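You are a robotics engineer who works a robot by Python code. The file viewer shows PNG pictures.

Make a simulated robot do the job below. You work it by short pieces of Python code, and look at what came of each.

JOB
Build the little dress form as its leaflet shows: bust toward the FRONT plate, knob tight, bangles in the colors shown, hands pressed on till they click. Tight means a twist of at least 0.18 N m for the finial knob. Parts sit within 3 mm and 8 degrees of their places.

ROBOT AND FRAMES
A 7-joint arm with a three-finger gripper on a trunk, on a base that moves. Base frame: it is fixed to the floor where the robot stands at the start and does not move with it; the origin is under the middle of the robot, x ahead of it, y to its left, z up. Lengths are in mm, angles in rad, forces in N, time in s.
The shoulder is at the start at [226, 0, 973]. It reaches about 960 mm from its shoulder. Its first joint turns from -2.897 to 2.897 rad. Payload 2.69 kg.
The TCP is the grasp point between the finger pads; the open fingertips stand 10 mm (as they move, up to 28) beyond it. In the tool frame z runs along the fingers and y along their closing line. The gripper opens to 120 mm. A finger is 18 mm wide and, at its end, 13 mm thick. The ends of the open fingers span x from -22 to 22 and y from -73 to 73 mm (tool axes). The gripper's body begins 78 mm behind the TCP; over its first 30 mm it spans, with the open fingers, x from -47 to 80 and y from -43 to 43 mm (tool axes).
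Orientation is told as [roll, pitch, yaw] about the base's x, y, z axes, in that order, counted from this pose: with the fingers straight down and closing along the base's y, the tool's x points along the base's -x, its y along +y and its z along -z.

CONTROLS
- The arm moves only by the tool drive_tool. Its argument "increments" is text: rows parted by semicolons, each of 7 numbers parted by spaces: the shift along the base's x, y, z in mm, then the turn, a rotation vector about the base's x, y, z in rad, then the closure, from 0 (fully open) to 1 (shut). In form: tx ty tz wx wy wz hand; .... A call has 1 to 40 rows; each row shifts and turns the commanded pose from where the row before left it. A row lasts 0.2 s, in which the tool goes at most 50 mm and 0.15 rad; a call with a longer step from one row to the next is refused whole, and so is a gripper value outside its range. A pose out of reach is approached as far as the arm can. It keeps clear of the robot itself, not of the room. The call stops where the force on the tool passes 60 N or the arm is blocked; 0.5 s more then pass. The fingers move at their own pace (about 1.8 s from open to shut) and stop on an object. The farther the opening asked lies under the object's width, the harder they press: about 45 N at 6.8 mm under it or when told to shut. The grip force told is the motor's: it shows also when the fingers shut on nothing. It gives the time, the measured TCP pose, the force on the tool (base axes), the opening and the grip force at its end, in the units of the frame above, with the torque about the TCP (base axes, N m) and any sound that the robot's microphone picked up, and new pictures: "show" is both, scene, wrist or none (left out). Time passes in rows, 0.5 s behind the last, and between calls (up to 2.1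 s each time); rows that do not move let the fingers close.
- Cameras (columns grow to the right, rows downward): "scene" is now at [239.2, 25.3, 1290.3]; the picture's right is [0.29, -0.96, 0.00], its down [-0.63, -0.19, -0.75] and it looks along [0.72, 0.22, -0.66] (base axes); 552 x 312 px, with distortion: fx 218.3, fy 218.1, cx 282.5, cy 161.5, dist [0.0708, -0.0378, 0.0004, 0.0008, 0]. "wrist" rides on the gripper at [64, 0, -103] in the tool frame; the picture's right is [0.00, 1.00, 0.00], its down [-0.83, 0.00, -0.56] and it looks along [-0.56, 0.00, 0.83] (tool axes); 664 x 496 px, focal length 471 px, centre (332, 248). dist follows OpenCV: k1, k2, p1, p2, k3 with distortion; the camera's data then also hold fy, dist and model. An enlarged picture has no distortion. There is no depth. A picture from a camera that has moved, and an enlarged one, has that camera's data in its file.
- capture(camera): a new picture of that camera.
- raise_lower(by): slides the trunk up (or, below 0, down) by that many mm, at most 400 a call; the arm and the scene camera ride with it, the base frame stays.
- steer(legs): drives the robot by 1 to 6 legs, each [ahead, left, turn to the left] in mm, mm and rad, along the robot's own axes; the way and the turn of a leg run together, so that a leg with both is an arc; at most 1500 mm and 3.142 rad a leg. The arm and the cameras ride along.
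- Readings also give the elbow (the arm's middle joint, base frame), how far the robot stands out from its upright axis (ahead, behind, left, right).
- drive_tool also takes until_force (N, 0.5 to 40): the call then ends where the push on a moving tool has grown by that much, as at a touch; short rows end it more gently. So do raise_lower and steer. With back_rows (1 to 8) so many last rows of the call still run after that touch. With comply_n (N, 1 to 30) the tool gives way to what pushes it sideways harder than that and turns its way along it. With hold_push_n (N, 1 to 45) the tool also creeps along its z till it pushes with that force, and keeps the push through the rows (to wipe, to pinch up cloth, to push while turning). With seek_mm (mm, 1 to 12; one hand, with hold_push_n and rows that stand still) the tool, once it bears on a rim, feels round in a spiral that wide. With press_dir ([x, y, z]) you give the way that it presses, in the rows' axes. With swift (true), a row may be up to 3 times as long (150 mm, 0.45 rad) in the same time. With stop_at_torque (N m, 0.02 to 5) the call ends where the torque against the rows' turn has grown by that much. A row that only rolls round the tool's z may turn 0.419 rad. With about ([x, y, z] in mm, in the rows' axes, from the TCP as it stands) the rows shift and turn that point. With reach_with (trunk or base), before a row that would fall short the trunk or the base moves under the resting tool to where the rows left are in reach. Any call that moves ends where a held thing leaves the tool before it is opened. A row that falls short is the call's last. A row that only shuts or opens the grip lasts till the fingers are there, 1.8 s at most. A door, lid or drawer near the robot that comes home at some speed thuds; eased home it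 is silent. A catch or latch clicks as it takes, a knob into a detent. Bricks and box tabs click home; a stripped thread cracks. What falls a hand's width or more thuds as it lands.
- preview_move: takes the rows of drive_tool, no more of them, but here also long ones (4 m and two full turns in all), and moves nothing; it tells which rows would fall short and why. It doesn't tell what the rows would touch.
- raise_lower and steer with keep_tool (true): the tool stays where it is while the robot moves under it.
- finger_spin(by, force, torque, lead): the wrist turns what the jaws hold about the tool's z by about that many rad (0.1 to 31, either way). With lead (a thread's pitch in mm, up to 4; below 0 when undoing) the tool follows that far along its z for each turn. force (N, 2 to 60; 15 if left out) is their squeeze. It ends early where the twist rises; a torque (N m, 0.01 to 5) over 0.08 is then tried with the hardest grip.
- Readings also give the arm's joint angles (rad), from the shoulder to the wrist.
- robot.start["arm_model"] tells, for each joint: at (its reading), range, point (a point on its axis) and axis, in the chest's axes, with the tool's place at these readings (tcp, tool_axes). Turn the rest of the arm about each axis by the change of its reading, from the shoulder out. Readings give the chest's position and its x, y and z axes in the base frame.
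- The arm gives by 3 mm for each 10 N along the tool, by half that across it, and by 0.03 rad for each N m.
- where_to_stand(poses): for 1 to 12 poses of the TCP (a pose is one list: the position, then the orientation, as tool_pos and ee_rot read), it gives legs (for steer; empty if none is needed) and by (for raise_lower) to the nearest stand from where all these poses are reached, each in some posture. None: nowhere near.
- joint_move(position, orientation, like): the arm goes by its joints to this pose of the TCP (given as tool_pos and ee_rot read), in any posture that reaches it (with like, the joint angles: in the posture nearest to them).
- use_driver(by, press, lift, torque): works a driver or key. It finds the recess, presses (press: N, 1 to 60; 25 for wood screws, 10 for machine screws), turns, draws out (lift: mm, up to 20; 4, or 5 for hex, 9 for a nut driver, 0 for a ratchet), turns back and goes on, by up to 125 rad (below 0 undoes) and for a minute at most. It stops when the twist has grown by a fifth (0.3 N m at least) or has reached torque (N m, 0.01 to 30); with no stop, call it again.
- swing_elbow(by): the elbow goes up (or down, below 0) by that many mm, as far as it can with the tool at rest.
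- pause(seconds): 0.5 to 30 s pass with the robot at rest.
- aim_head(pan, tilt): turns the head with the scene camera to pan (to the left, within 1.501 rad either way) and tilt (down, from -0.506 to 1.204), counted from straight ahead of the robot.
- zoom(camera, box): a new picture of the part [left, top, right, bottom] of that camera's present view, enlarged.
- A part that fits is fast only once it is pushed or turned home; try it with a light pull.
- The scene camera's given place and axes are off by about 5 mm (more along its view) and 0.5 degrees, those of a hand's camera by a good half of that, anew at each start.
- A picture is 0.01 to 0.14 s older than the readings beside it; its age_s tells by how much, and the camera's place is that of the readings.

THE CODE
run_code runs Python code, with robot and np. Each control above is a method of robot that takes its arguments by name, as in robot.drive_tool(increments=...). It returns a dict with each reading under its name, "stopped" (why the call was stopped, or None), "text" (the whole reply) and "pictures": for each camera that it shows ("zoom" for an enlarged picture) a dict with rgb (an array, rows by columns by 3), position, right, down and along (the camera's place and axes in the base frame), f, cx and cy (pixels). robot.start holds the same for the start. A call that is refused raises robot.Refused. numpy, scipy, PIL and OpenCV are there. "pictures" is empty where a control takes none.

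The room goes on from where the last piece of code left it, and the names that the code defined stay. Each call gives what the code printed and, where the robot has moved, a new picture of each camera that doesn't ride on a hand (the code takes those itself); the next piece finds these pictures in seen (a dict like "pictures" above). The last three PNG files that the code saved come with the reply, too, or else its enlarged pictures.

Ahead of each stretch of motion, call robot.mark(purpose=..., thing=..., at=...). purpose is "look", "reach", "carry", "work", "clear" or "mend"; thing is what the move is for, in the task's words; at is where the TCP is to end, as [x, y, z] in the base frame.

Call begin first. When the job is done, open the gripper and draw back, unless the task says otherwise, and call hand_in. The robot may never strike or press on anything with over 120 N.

Request:
begin()

```text
The code runs in /workdir/runs/start0.
time: 0.0
tool_pos: [567.7, -88.2, 1024.7]
ee_rot: [0.0, 0.0, 0.0]
force: [-1.0, -0.6, 0.0]
ft_torque: [0.0, 0.01, -0.03]
opening: 120.0
gripper_force: 0.1
joint angles: [-0.833, 1.906, 0.963, 1.979, 0.983, 1.943, 1.775]
elbow: [472.0, 228.5, 1111.4]
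trunk travel left (down, up): [-550.0, 63.0]
robot x, y, heading: [4.2, -3.6, 0.002]
stands out: [614.0, 306.0, 306.0, 306.0]
chest position: [125.8, -0.3, 972.9]
chest axes: [[1.0, 0.0, 0.0], [0.0, 1.0, 0.0], [0.0, 0.0, 1.0]]
head pan, tilt: [0.295, 0.717]
at 0 s; pictures: scene
```

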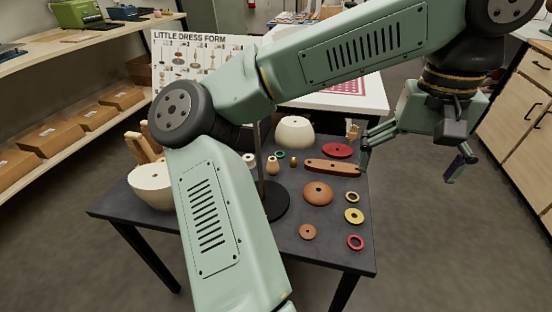

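```python
import numpy as np, json
from PIL import Image
print({k:(v if k not in ('pictures',) else None) for k,v in robot.start.items()})
def save(p,name):
    Image.fromarray(p['rgb']).save(name)
r=robot.capture(camera='wrist'); print(r['text']); w0=r['pictures']['wrist']; save(w0,'w0.png')
r=robot.zoom(camera='scene',box=[140,20,290,110]); print(r['text']); save(r['pictures']['zoom'],'z0.png')
r=robot.zoom(camera='scene',box=[230,100,400,270]); print(r['text']); save(r['pictures']['zoom'],'z1.png')
print({k:v for k,v in r['pictures']['zoom'].items() if k!='rgb'}, r['pictures']['zoom']['rgb'].shape)
```

```text
{'stopped': None, 'text': 'time: 0.0\ntool_pos: [567.7, -88.2, 1024.7]\nee_rot: [0.0, 0.0, 0.0]\nforce: [-1.0, -0.6, 0.0]\nft_torque: [0.0, 0.01, -0.03]\nopening: 120.0\ngripper_force: 0.1\njoint angles: [-0.833, 1.906, 0.963, 1.979, 0.983, 1.943, 1.775]\nelbow: [472.0, 228.5, 1111.4]\ntrunk travel left (down, up): [-550.0, 63.0]\nrobot x, y, heading: [4.2, -3.6, 0.002]\nstands out: [614.0, 306.0, 306.0, 306.0]\nchest position: [125.8, -0.3, 972.9]\nchest axes: [[1.0, 0.0, 0.0], [0.0, 1.0, 0.0], [0.0, 0.0, 1.0]]\nhead pan, tilt: [0.295, 0.717]', 'time': 0.0, 'tool_pos': [567.7, -88.2, 1024.7], 'ee_rot': [0.0, 0.0, 0.0], 'force': [-1.0, -0.6, 0.0], 'ft_torque': [0.0, 0.01, -0.03], 'opening': 120.0, 'gripper_force': 0.1, 'joint angles': [-0.833, 1.906, 0.963, 1.979, 0.983, 1.943, 1.775], 'elbow': [472.0, 228.5, 1111.4], 'trunk travel left (down, up)': [-550.0, 63.0], 'robot x, y, heading': [4.2, -3.6, 0.002], 'stands out': [614.0, 306.0, 306.0, 306.0], 'chest position': [125.8, -0.3, 972.9], 'chest axes': [[1.0, 0.0, 0.0], [0.0, 1.0, 0.0], [0.0, 0.0, 1.0]], 'head pan, tilt': [0.295, 0.717], 'pictures': None, 'arm_model': {'at': [-0.83235, 1.90642, 0.9636, 1.97938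, 0.98332, 1.94273, 1.77517], 'range': [[-2.86234, 2.86234], [-1.15192, 2.16421], [-2.56563, 2.56563], [0.03491, 2.56563], [-2.86234, 2.86234], [-2.00713, 2.00713], [-3.00197, 3.00197]], 'point': [[100.0, 0.0, 100.0], [100.0, 0.0, 0.0], [168.7, 75.4, 35.6], [345.8, 226.9, 137.6], [394.8, 134.7, 197.7], [441.0, -88.6, 286.7], [441.0, -88.6, 216.7]], 'axis': [[0.0, 0.0, -1.0], [0.7395, -0.6732, 0.0], [0.6356, 0.6982, 0.3294], [0.6041, -0.1841, -0.7754], [0.1885, -0.9123, 0.3635], [0.9793, 0.2024, 0.0001], [0.0002, -0.0001, -1.0]], 'slides': [False, False, False, False, False, False, False], 'tcp': [441.0, -88.6, 51.3], 'tool_axes': [[-1.0, 0.0005, -0.0002], [0.0005, 1.0, -0.0001], [0.0002, -0.0001, -1.0]]}}
taken
3.57 times; it has an f, cx and cy of its own
1.87 times; it has an f, cx and cy of its own
{'position': array([ 239.2,   25.3, 1290.3]), 'right': array([ 0.2907, -0.9568,  0.    ]), 'down': array([-0.6296, -0.1912, -0.753 ]), 'along': array([ 0.7205,  0.2189, -0.658 ]), 'f': 408.8, 'cx': 216.8, 'cy': 114.3, 'age_s': 0.045} (315, 552, 3)
at 0 s; pictures: w0.png, z0.png, z1.png
```

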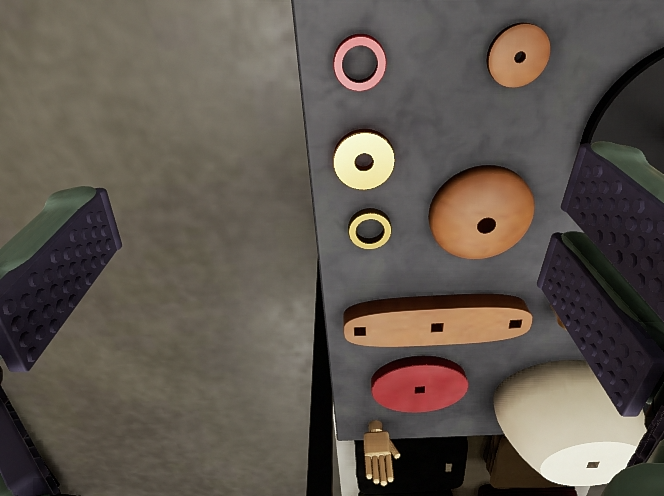

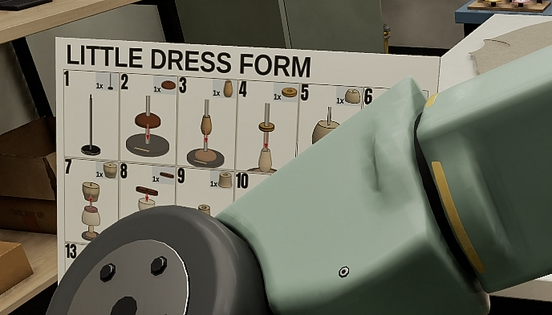

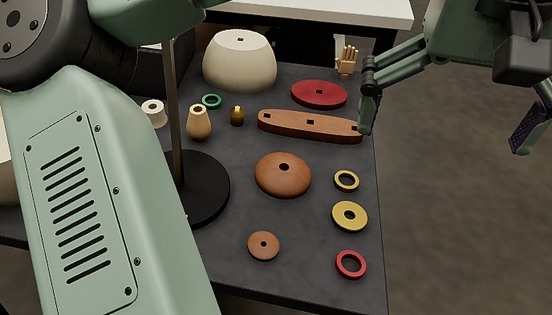

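```python
import cv2
from scipy.spatial.transform import Rotation as Rot
np.set_printoptions(precision=2,suppress=True,linewidth=150)
s0=robot.capture(camera='scene')['pictures']['scene']
print({k:v for k,v in s0.items() if k!='rgb'})
print({k:v for k,v in w0.items() if k!='rgb'})
z1=r['pictures']['zoom']
def ray(p,u,v):
    if 'dist' in p and p['dist'] is not None:
        K=np.array([[p['f'],0,p['cx']],[0,p.get('fy',p['f']),p['cy']],[0,0,1.]])
        x,y=cv2.undistortPoints(np.array([[[u,v]]],float),K,np.array(p['dist'],float))[0,0]
    else:
        x,y=(u-p['cx'])/p['f'],(v-p['cy'])/p['f']
    d=np.array(p['along'])+x*np.array(p['right'])+y*np.array(p['down'])
    return np.array(p['position'],float),d/np.linalg.norm(d)
def onz(p,u,v,z):
    o,d=ray(p,u,v); return o+d*(z-o[2])/d[2]
def tri(*obs):
    A=np.zeros((3,3));b=np.zeros(3);R=[]
    for p,u,v in obs:
        o,d=ray(p,u,v);M=np.eye(3)-np.outer(d,d);A+=M;b+=M@o;R.append((o,M))
    X=np.linalg.solve(A,b)
    return X,[round(float(np.linalg.norm(M@(X-o))),1) for o,M in R]
def proj(p,X):
    X=np.atleast_2d(np.array(X,float))-np.array(p['position'])
    x=X@np.array(p['right']);y=X@np.array(p['down']);z=X@np.array(p['along'])
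    x=x/z;y=y/z
    if 'dist' in p and p['dist'] is not None:
        k1,k2,p1,p2,k3=p['dist'];r2=x*x+y*y;s=1+k1*r2+k2*r2**2+k3*r2**3
        x,y=x*s+2*p1*x*y+p2*(r2+2*x*x),y*s+p1*(r2+2*y*y)+2*p2*x*y
    return np.c_[p['f']*x+p['cx'],p.get('fy',p['f'])*y+p['cy']]
for n,a,b in [('redring',(360,62),(351,263)),('ydisc',(364,161),(349.5,214)),('yring',(370,230),(346,179)),('smalldome',(520,57),(263.5,243.5)),('dome',(486.5,225),(284,166.5)),('bar',(437,327),(310.5,121.5)),('redoval',(420,390),(319.5,91.5)),('hip',(593,465),(240.5,39.5))]:
    print(n,tri((w0,*a),(z1,*b)))
for i,b in enumerate([[145,25,237,77],[145,55,237,107],[110,110,202,215]]):
    rr=robot.zoom(camera='scene',box=b); save(rr['pictures']['zoom'],f'z{i}.png')
```

```text
{'position': array([ 239.2,   25.3, 1290.3]), 'right': array([ 0.29, -0.96,  0.  ]), 'down': array([-0.63, -0.19, -0.75]), 'along': array([ 0.72,  0.22, -0.66]), 'f': 218.3, 'cx': 282.5, 'cy': 161.5, 'fy': 218.1, 'dist': array([ 0.07, -0.04,  0.  ,  0.  ,  0.  ]), 'model': 'radial', 'age_s': 0.045}
{'position': array([ 502.9,  -90.5, 1128. ]), 'right': array([-0.,  1., -0.]), 'down': array([0.83, 0.  , 0.56]), 'along': array([ 0.56,  0.  , -0.83]), 'f': 471.4, 'cx': 332.0, 'cy': 248.0, 'age_s': 0.04}
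redring (array([585.22, -70.02, 742.56]), [1.8, 1.8])
ydisc (array([665.35, -63.03, 748.8 ]), [0.9, 0.9])
yring (array([734.98, -53.81, 749.71]), [0.0, 0.0])
smalldome (array([582.36,  56.36, 737.29]), [1.0, 1.0])
dome (array([723.66,  51.4 , 758.94]), [0.2, 0.2])
bar (array([847.38,  21.85, 762.8 ]), [1.2, 1.2])
redoval (array([951.76,  15.69, 759.11]), [1.2, 1.2])
hip (array([992.29, 200.75, 828.72]), [1.8, 1.8])
at 0 s; pictures: z0.png, z1.png, z2.png
```

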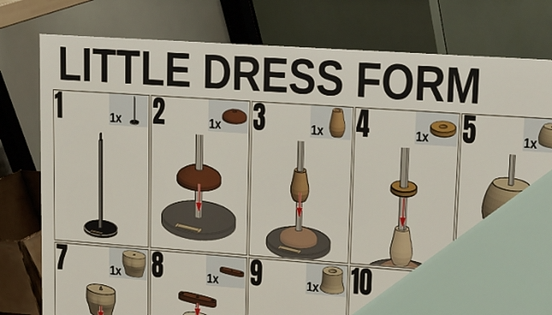

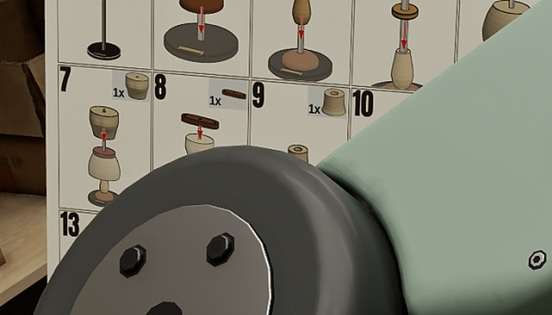

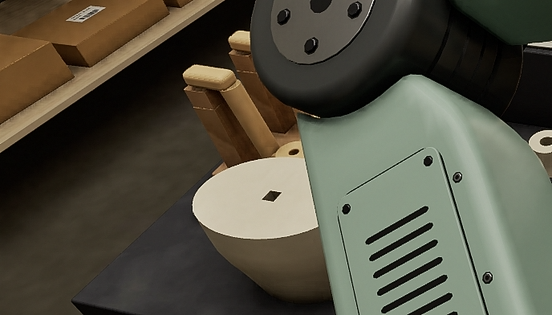

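```python
AM=robot.start['arm_model']
Q0=np.array(AM['at']);PT=np.array(AM['point']);AX=np.array(AM['axis']);AX/=np.linalg.norm(AX,axis=1)[:,None];RG=np.array(AM['range'])
print(AM['tool_axes'])
def fk(q,chest=(125.8,-0.3,972.9),head=0.0):
    R=np.eye(3);t=np.zeros(3);pts=[];axs=[]
    for i in range(7):
        pts.append(R@PT[i]+t);axs.append(R@AX[i])
        Ri=Rot.from_rotvec(AX[i]*(q[i]-Q0[i])).as_matrix()
        t=R@(PT[i]-Ri@PT[i])+t;R=R@Ri
    H=Rot.from_euler('z',head).as_matrix();c=np.array(chest)
    tcp=H@(R@np.array(AM['tcp'])+t)+c
    return tcp,H@R@np.array(AM['tool_axes']).T,np.array(pts)@H.T+c,np.array(axs)@H.T
print(fk(Q0))
print(fk(np.zeros(7)))
from scipy.optimize import least_squares
R0=np.diag([-1.,1,-1])
def R_of(e): return Rot.from_euler('xyz',e).as_matrix()@R0
def e_of(R): return Rot.from_matrix(R@R0.T).as_euler('xyz')
def ik(p,R,q0,chest=(125.8,-0.3,972.9),head=0.0,w=0.02):
    def f(q):
        t,Rr,_,_=fk(q,chest,head)
        return np.r_[(t-p),200*Rot.from_matrix(Rr@R.T).as_rotvec(),w*(q-q0)*10]
    s=least_squares(f,np.clip(q0,RG[:,0]+1e-3,RG[:,1]-1e-3),bounds=(RG[:,0],RG[:,1]))
    return s.x,np.linalg.norm(s.fun[:6])
rng=np.random.default_rng(0)
for i in range(25):
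    q,e=ik(np.array([567.7,-88.2,1024.7]),R0,rng.uniform(RG[:,0],RG[:,1]))
    if e<1: print(q,fk(q)[2][3])
print('pole',onz(z1,181,186,750))
for n,u,v in [('c1',87,211),('c2',376,274),('c3',368,127)]: print(n,onz(s0,u,v,738))
```

```text
[[-1.0, 0.0005, -0.0002], [0.0005, 1.0, -0.0001], [0.0002, -0.0001, -1.0]]
(array([ 566.8,  -88.9, 1024.2]), array([[-1.,  0.,  0.],
       [ 0.,  1., -0.],
       [-0., -0., -1.]]), array([[ 225.8,   -0.3, 1072.9],
       [ 225.8,   -0.3,  972.9],
       [ 294.5,   75.1, 1008.5],
       [ 471.6,  226.6, 1110.5],
       [ 520.6,  134.4, 1170.6],
       [ 566.8,  -88.9, 1259.6],
       [ 566.8,  -88.9, 1189.6]]), array([[ 0.  ,  0.  , -1.  ],
       [ 0.74, -0.67,  0.  ],
       [ 0.64,  0.7 ,  0.33],
       [ 0.6 , -0.18, -0.78],
       [ 0.19, -0.91,  0.36],
       [ 0.98,  0.2 ,  0.  ],
       [ 0.  , -0.  , -1.  ]]))
(array([225.91,  -0.35,  17.53]), array([[-1., -0.,  0.],
       [-0.,  1., -0.],
       [-0., -0., -1.]]), array([[ 225.8 ,   -0.3 , 1072.9 ],
       [ 225.8 ,   -0.3 ,  972.9 ],
       [ 225.82,   -0.34,  864.86],
       [ 261.11,   -0.34,  612.92],
       [ 225.88,   -0.32,  497.71],
       [ 225.9 ,   -0.37,  252.93],
       [ 225.92,   -0.36,  182.93]]), array([[ 0.,  0., -1.],
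       [-0., -1.,  0.],
       [ 0.,  0., -1.],
       [ 0., -1., -0.],
       [ 0.,  0., -1.],
       [-0., -1., -0.],
       [ 0., -0., -1.]]))
[-0.91  2.02  1.02  1.98 -2.22 -1.83 -1.28] [ 443.23  231.5  1145.6 ]
[-0.79  1.85  0.93  1.98 -2.13 -2.01 -1.41] [ 486.3   221.06 1091.13]
[-1.01  2.16  1.08  1.98  0.83  1.71  1.97] [ 406.69  227.5  1187.89]
[-0.95  2.08  1.05  1.98 -2.25 -1.78 -1.24] [ 428.82  231.23 1162.67]
[ 1.29  1.85 -0.93  1.98 -1.02  2.01 -2.24] [ 347.21 -319.84 1091.15]
[ 1.31  1.87 -0.94  1.98 -1.    1.98 -2.25] [ 341.22 -319.27 1098.46]
[-0.79  1.85  0.93  1.98  1.02  2.01  1.73] [ 486.31  221.04 1091.11]
[ 1.29  1.85 -0.93  1.98  2.13 -2.01  0.9 ] [ 347.18 -319.85 1091.16]
[-0.79  1.85  0.93  1.98  1.02  2.01  1.73] [ 486.31  221.04 1091.11]
pole [639.   209.37 750.  ]
c1 [460.2 701.6 738. ]
c2 [ 518.83 -122.25  738.  ]
c3 [1191.53  -98.89  738.  ]
at 0 s; pictures: none, as the robot has not moved
```

```python
from scipy.spatial.transform import Slerp
ST={'last':robot.start,'grip':0.0}
def cur():
    l=ST['last']; return np.array(l['tool_pos'],float),R_of(l['ee_rot'])
def brief(r):
    ST['last']=r
    print('t',r['time'],'pos',r['tool_pos'],'rot',r['ee_rot'],'F',r['force'],'T',r['ft_torque'],'open',r['opening'],'gf',r['gripper_force'],'\n q',r['joint angles'],'elbow',r['elbow'],'chest',r['chest position'],'stopped',r['stopped'])
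    known=('time','tool_pos','ee_rot','force:','ft_torque','opening','gripper_force','joint angles','elbow','trunk travel','robot x','stands out','chest','head pan')
    for l in r['text'].split('\n'):
        if not l.startswith(known): print('  >>',l)
    return r
def rows_of(poses,p0=None,Rs=None):
    if p0 is None: p0,Rs=cur()
    out=[]
    for p,R,g in poses:
        d=np.array(p)-p0;w=Rot.from_matrix(R@Rs.T).as_rotvec()
        out.append('%.2f %.2f %.2f %.4f %.4f %.4f %.4f'%(*d,*w,g));p0=np.array(p,float);Rs=R
    return '; '.join(out)
def path(wps,v=42.,w=0.125,blend=2,start=None):
    """wps: list of (p,R,grip[,v]); gives smooth per-row poses"""
    p0,Rs=cur() if start is None else start[:2];g0=ST['grip'] if start is None else start[2]
    P=[p0];RR=[Rs];G=[g0];T=[0.]
    for wp in wps:
        p,R,g=wp[:3];vv=wp[3] if len(wp)>3 else v
        p=np.array(p,float);R=RR[-1] if R is None else R;g=G[-1] if g is None else g
        n=max(np.linalg.norm(p-P[-1])/vv,Rot.from_matrix(R@RR[-1].T).magnitude()/w,1e-3)
        P.append(p);RR.append(R);G.append(g);T.append(T[-1]+n)
    P=np.array(P);T=np.array(T);sl=Slerp(T,Rot.from_matrix(np.array(RR)))
    N=int(np.ceil(T[-1]+blend));sc=(T[-1]+blend)/N;out=[]
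    for k in range(1,N+1):
        ts=np.clip(k*sc-np.linspace(0,blend,9),0,T[-1])
        p=np.array([np.interp(ts,T,P[:,i]).mean() for i in range(3)])
        out.append((p,sl(ts).mean().as_matrix(),float(np.interp(ts,T,G).mean())))
    return out
def go(wps,show='none',v=42.,w=0.125,blend=2,tail=0,**kw):
    ps=path(wps,v,w,blend); ps+= [ps[-1]]*tail
    while ps:
        ch=ps[:40];ps=ps[40:]
        a=dict(increments=rows_of(ch),**kw)
        if show!='none' and not ps: a['show']=show
        r=robot.drive_tool(**a);ST['grip']=ch[-1][2];brief(r)
        if r['stopped']: break
    return r
def prev(wps,**k):
    ps=path(wps,**k); print(len(ps),robot.preview_move(increments=rows_of(ps[:40]))['text'])
wp=[([560,-430,1000],R_of([0,0,-0.5]),0)]
prev(wp)
robot.mark(purpose='look',thing='leaflet and parts on the table',at=[560,-430,1000])
r=go(wp,show='scene')
s1=r['pictures']['scene']
```

```text
11 every row is in reach
t 2.8 pos [557.8, -431.5, 1000.3] rot [0.002, -0.004, -0.497] F [-0.1, -0.3, -0.4] T [-0.02, 0.0, 0.01] open 120.0 gf 0.1 
 q [0.155, 2.019, 1.396, 1.363, 1.159, 1.815, 2.03] elbow [537.1, -84.6, 1134.9] chest [125.3, 0.2, 974.5] stopped None
  >> joints allow a turn about the tool's z of: [1.047, -5.061]
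at 3 s; pictures: scene
```

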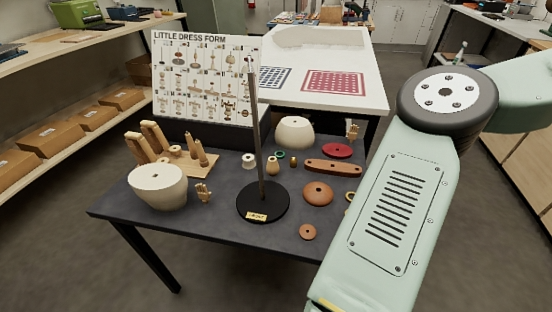

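```python
def zm(cam,box,name=None,up=1):
    p=robot.zoom(camera=cam,box=[float(b) for b in box])['pictures']['zoom']
    if name:
        im=Image.fromarray(p['rgb'])
        if up!=1: im=im.resize((int(im.width*up),int(im.height*up)),Image.LANCZOS)
        im.save(name)
    return p
L0=zm('scene',[148,28,268,130],'a.png',2.5)
L1=zm('scene',[150,62,212,124],'b.png',2.5)
L2=zm('scene',[200,62,262,126],'c.png',2.5)
print(L0['rgb'].shape,L1['f'],L0['f'])
```

```text
(315, 552, 3) 1123.5 686.3
at 3 s; pictures: a.png, b.png, c.png
```

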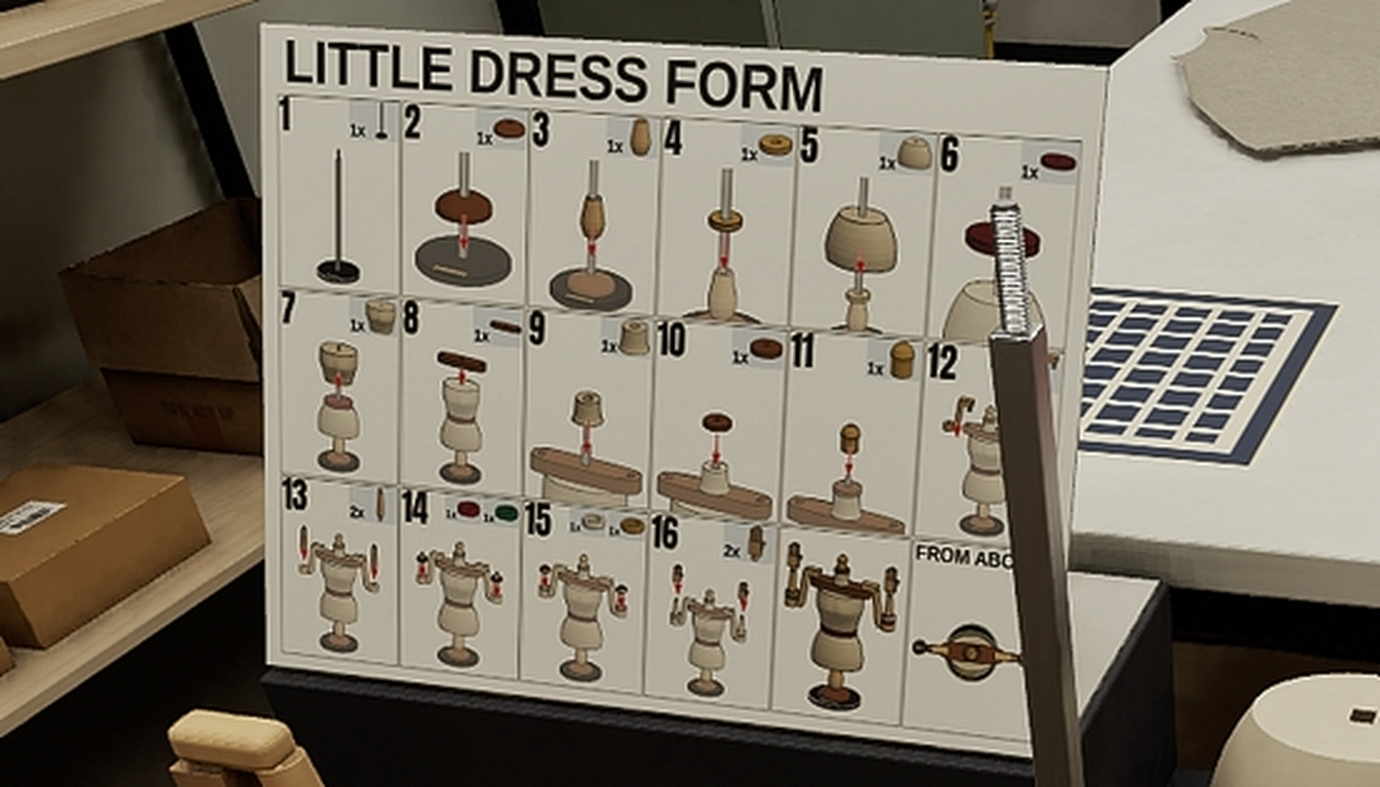

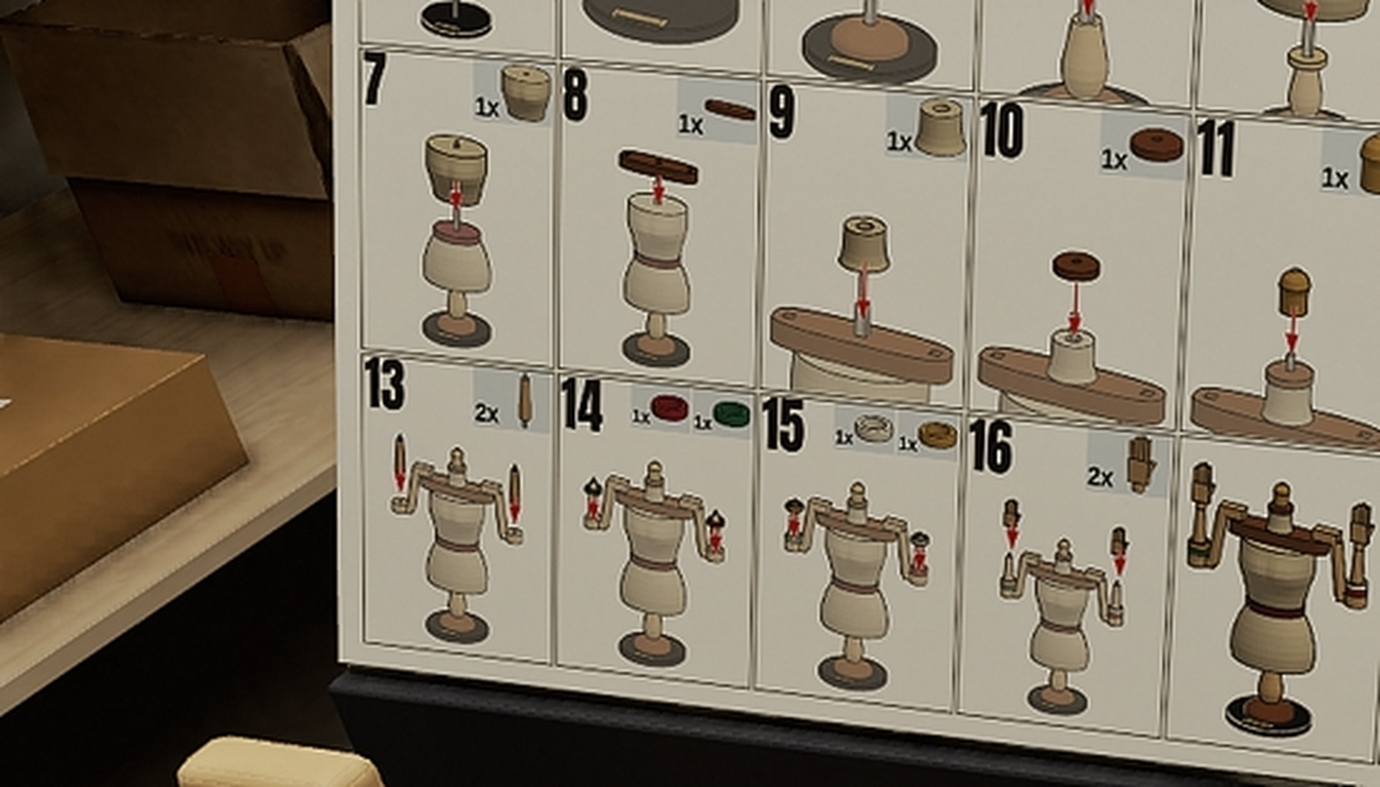

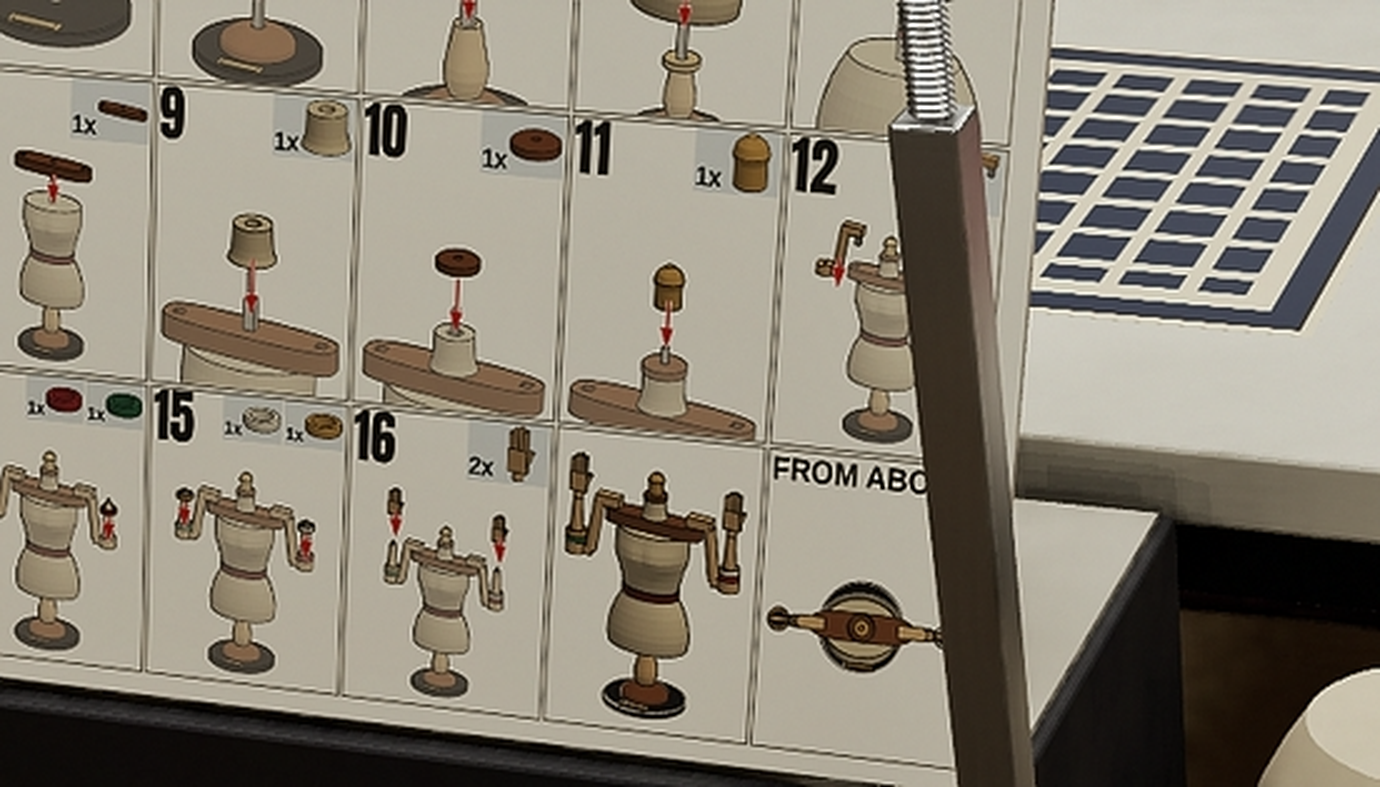

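```python
A1=zm('scene',[118,115,228,215],'a.png',2.5)
A2=zm('scene',[228,110,368,190],'b.png',2.5)
A3=zm('scene',[225,170,335,245],'c.png',2.5)
```

```text
at 3 s; pictures: a.png, b.png, c.png
```

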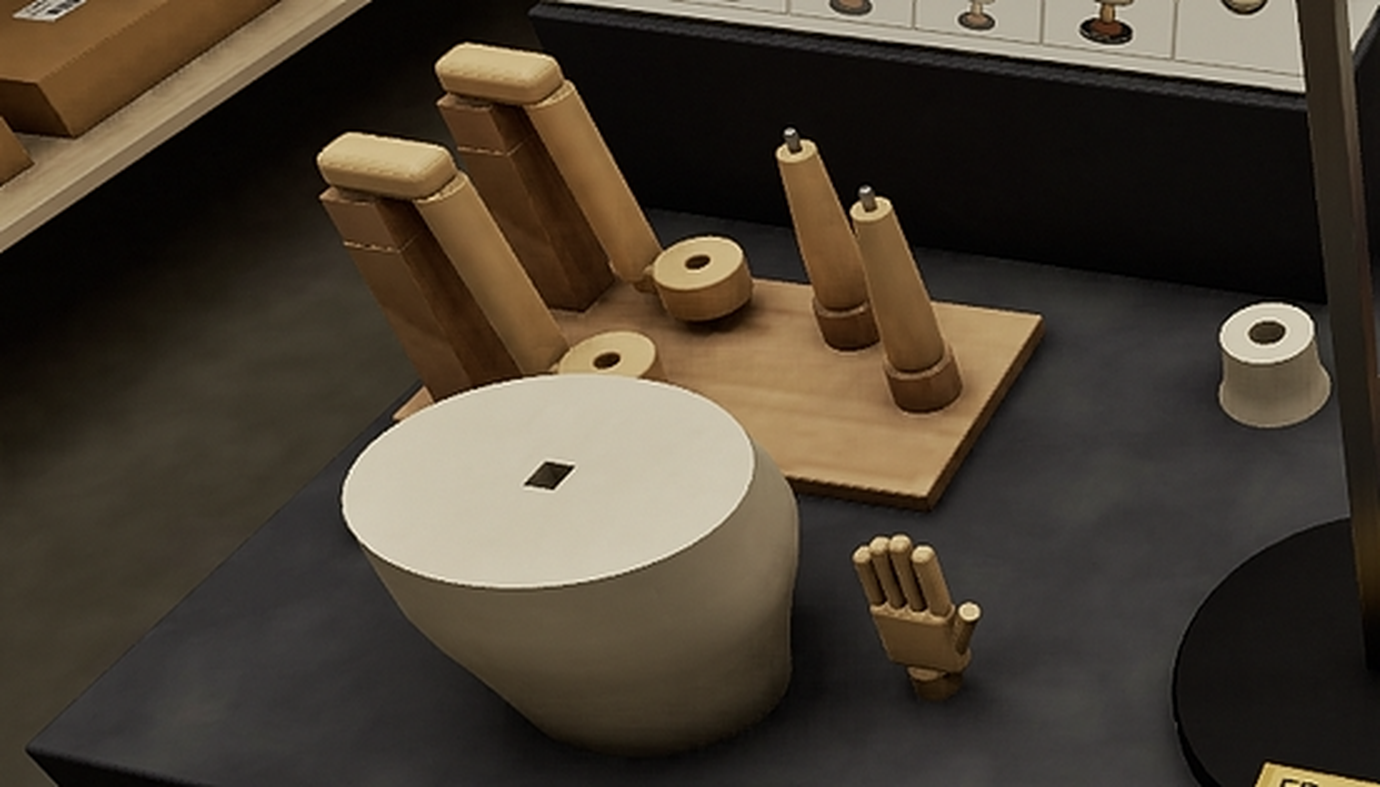

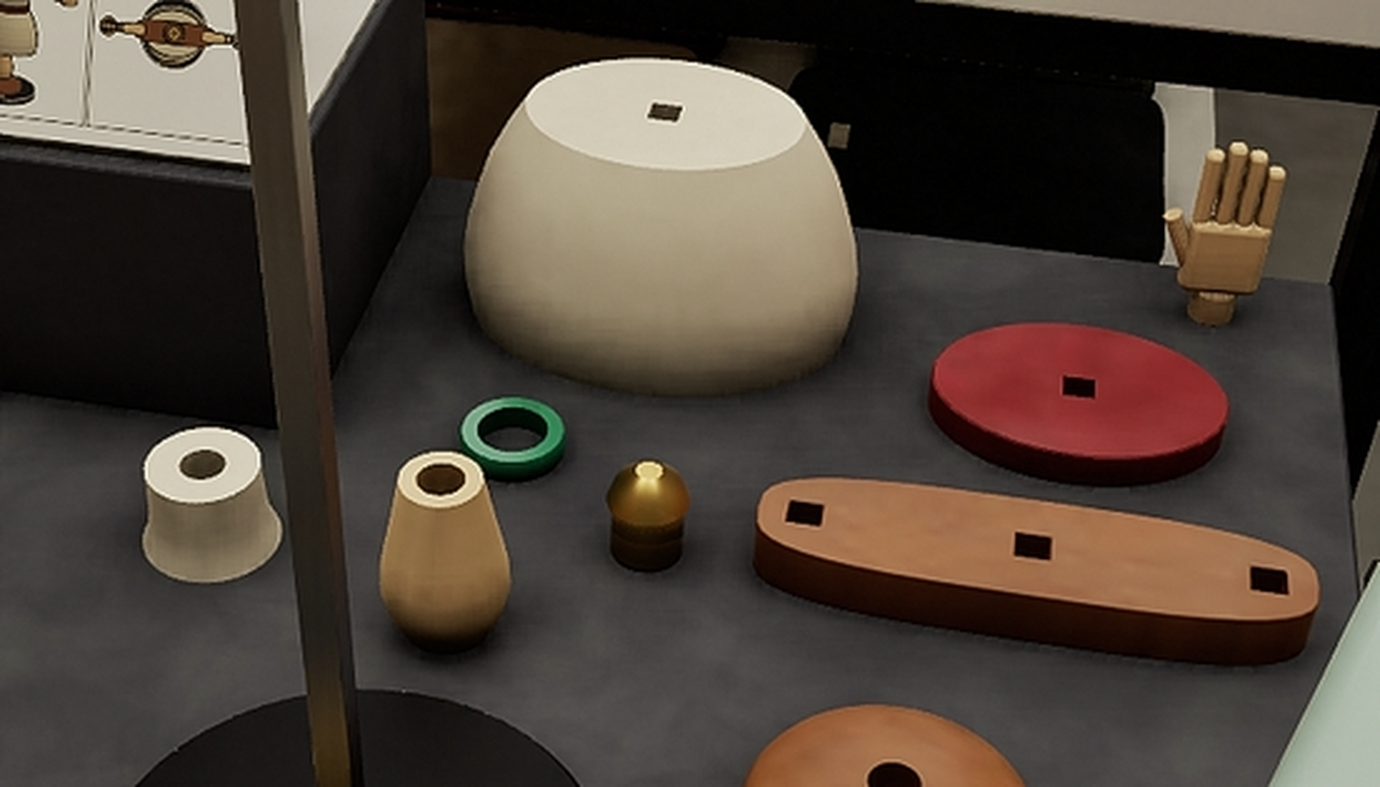

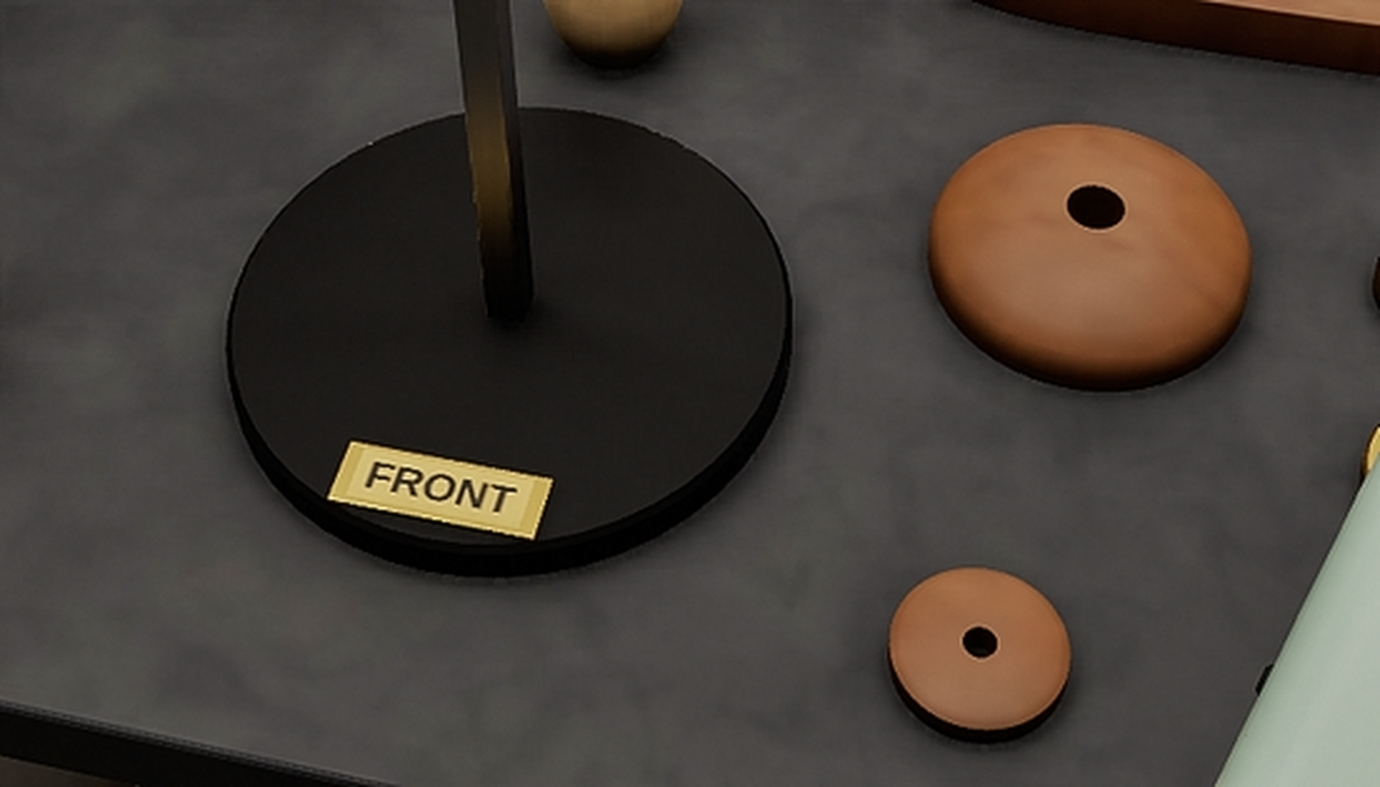

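```python
def zavg(cam,box,n=4):
    ps=[robot.zoom(camera=cam,box=[float(b) for b in box])['pictures']['zoom'] for i in range(n)]
    p=dict(ps[0]);p['rgb']=np.mean([q['rgb'] for q in ps],0).round().astype(np.uint8);return p
def show(p,name,up=2.5,crop=None,gamma=1.0):
    im=p['rgb'] if isinstance(p,dict) else p
    if gamma!=1: im=(255*(im/255.)**gamma).astype(np.uint8)
    im=Image.fromarray(im)
    if crop: im=im.crop(crop)
    im.resize((int(im.width*up),int(im.height*up)),Image.BICUBIC).save(name)
p=zavg('scene',[212,94,252,124]);show(p,'a.png',2.5,gamma=.8);print(p['f'])
p=zavg('scene',[170,92,210,120]);show(p,'b.png',2.5,gamma=.8)
p=zavg('scene',[195,96,235,124]);show(p,'c.png',2.5,gamma=.8)
```

```text
2298.1
at 3 s; pictures: a.png, b.png, c.png
```

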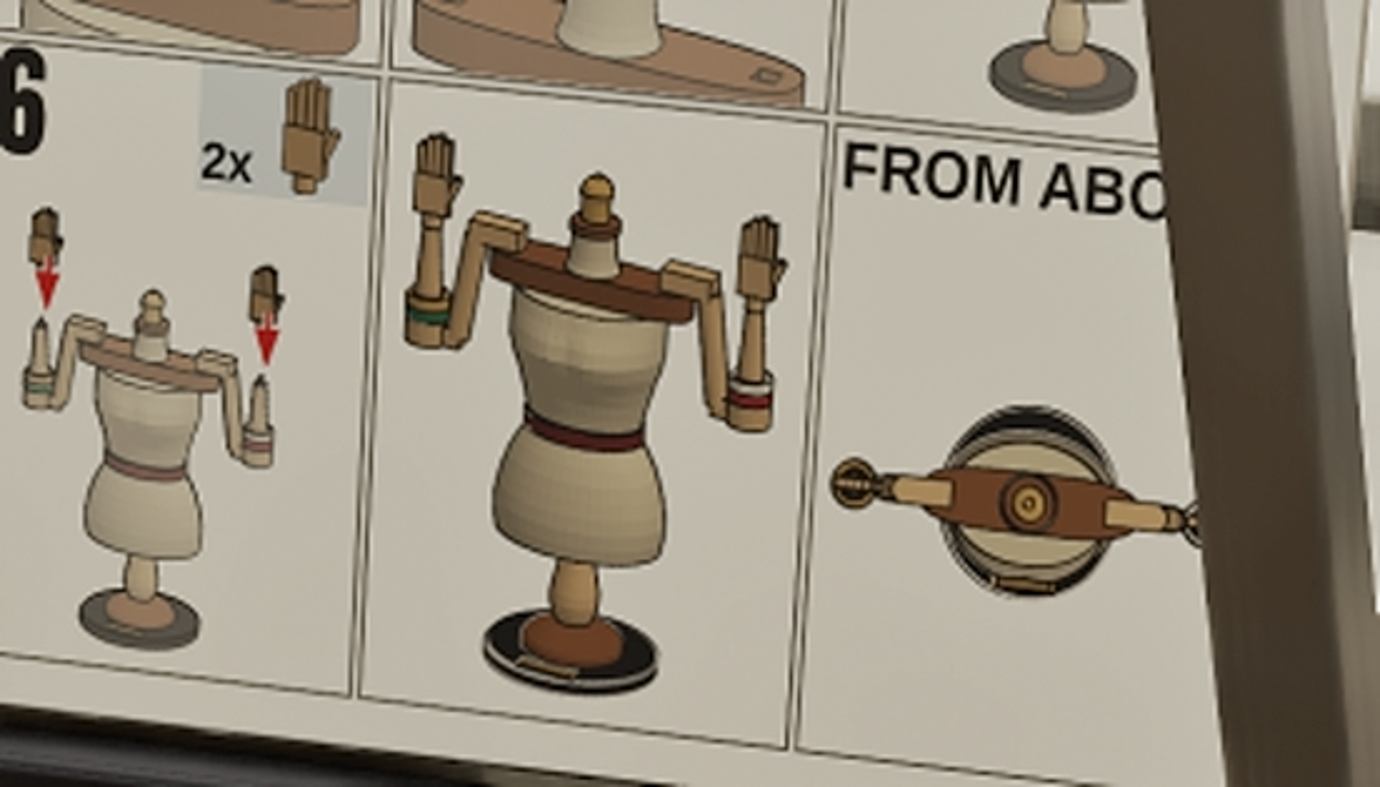

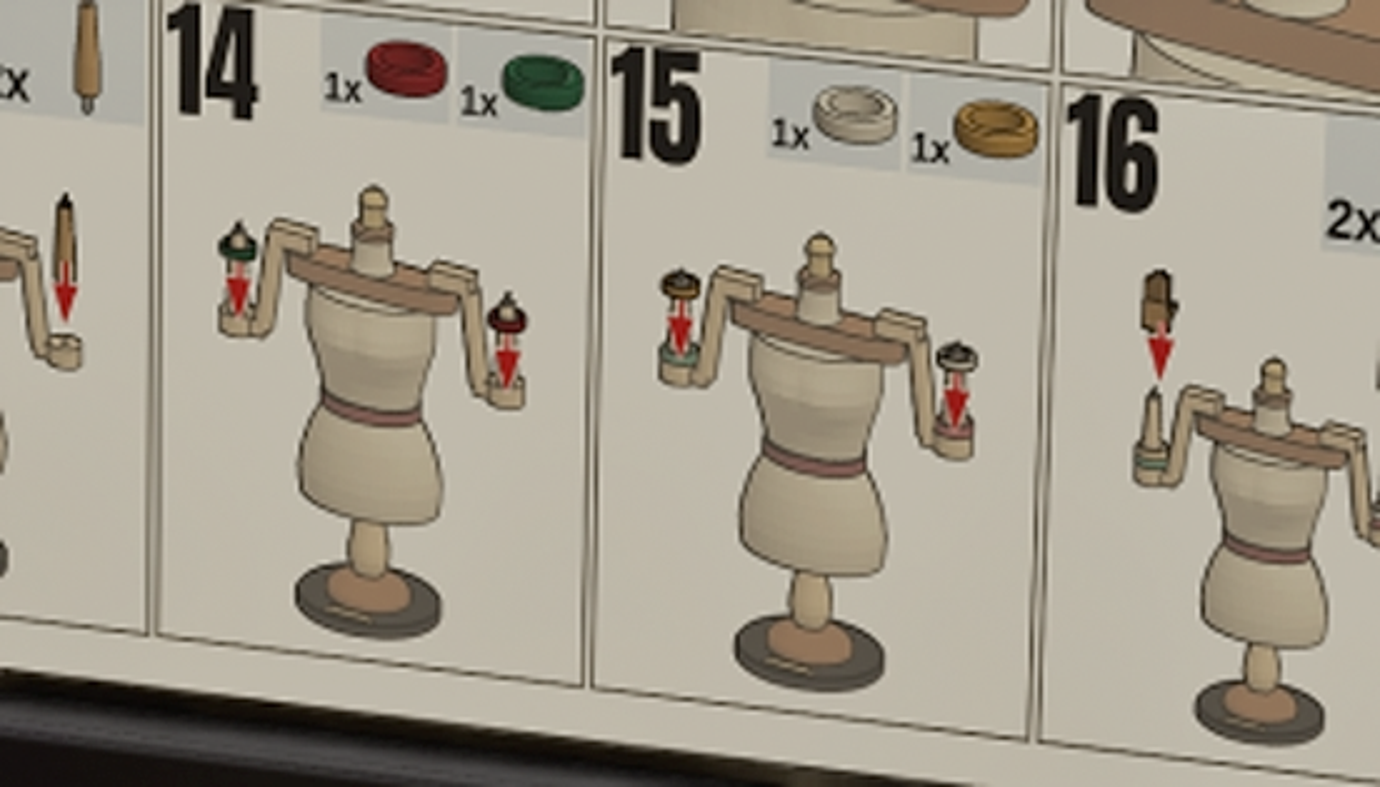

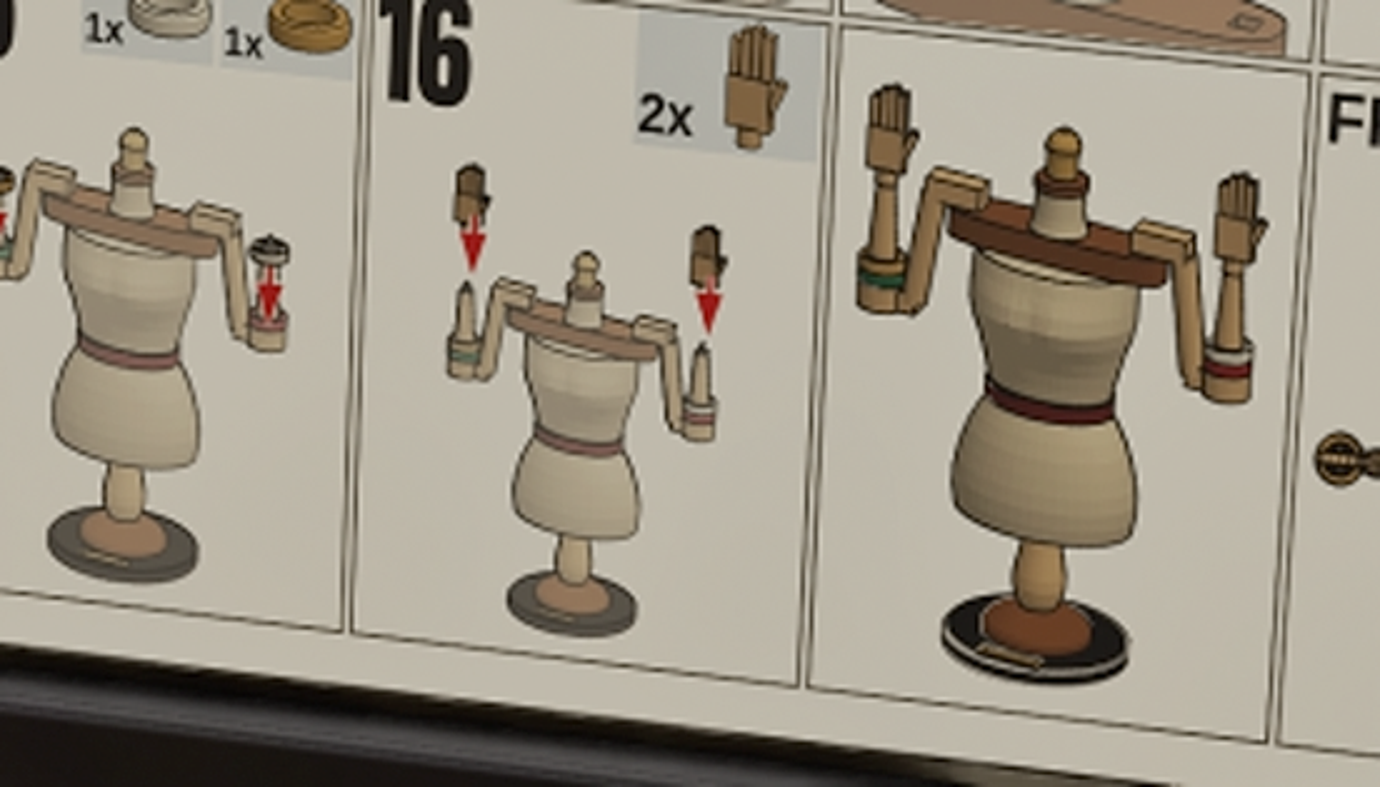

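```python
PT1=zavg('scene',[232,50,268,82]);show(PT1,'a.png',2.5)
PB1=zavg('scene',[230,175,296,228]);show(PB1,'b.png',2.5,gamma=.55)
r=robot.capture(camera='wrist');w1=r['pictures']['wrist'];show(w1,'c.png',1.5)
for z in (1150,1160,1170,1180,1190,1200,1220):
    rr=robot.where_to_stand(poses=[[640,210,z,0,0,0]]);print(z,rr['text'])
```

```text
1150 legs: [[300.0, 150.0, 0.0]]
by: 0.0
1160 legs: None
by: None
1170 legs: None
by: None
1180 legs: None
by: None
1190 legs: None
by: None
1200 legs: None
by: None
1220 legs: None
by: None
at 3 s; pictures: scene, a.png, b.png, c.png
```

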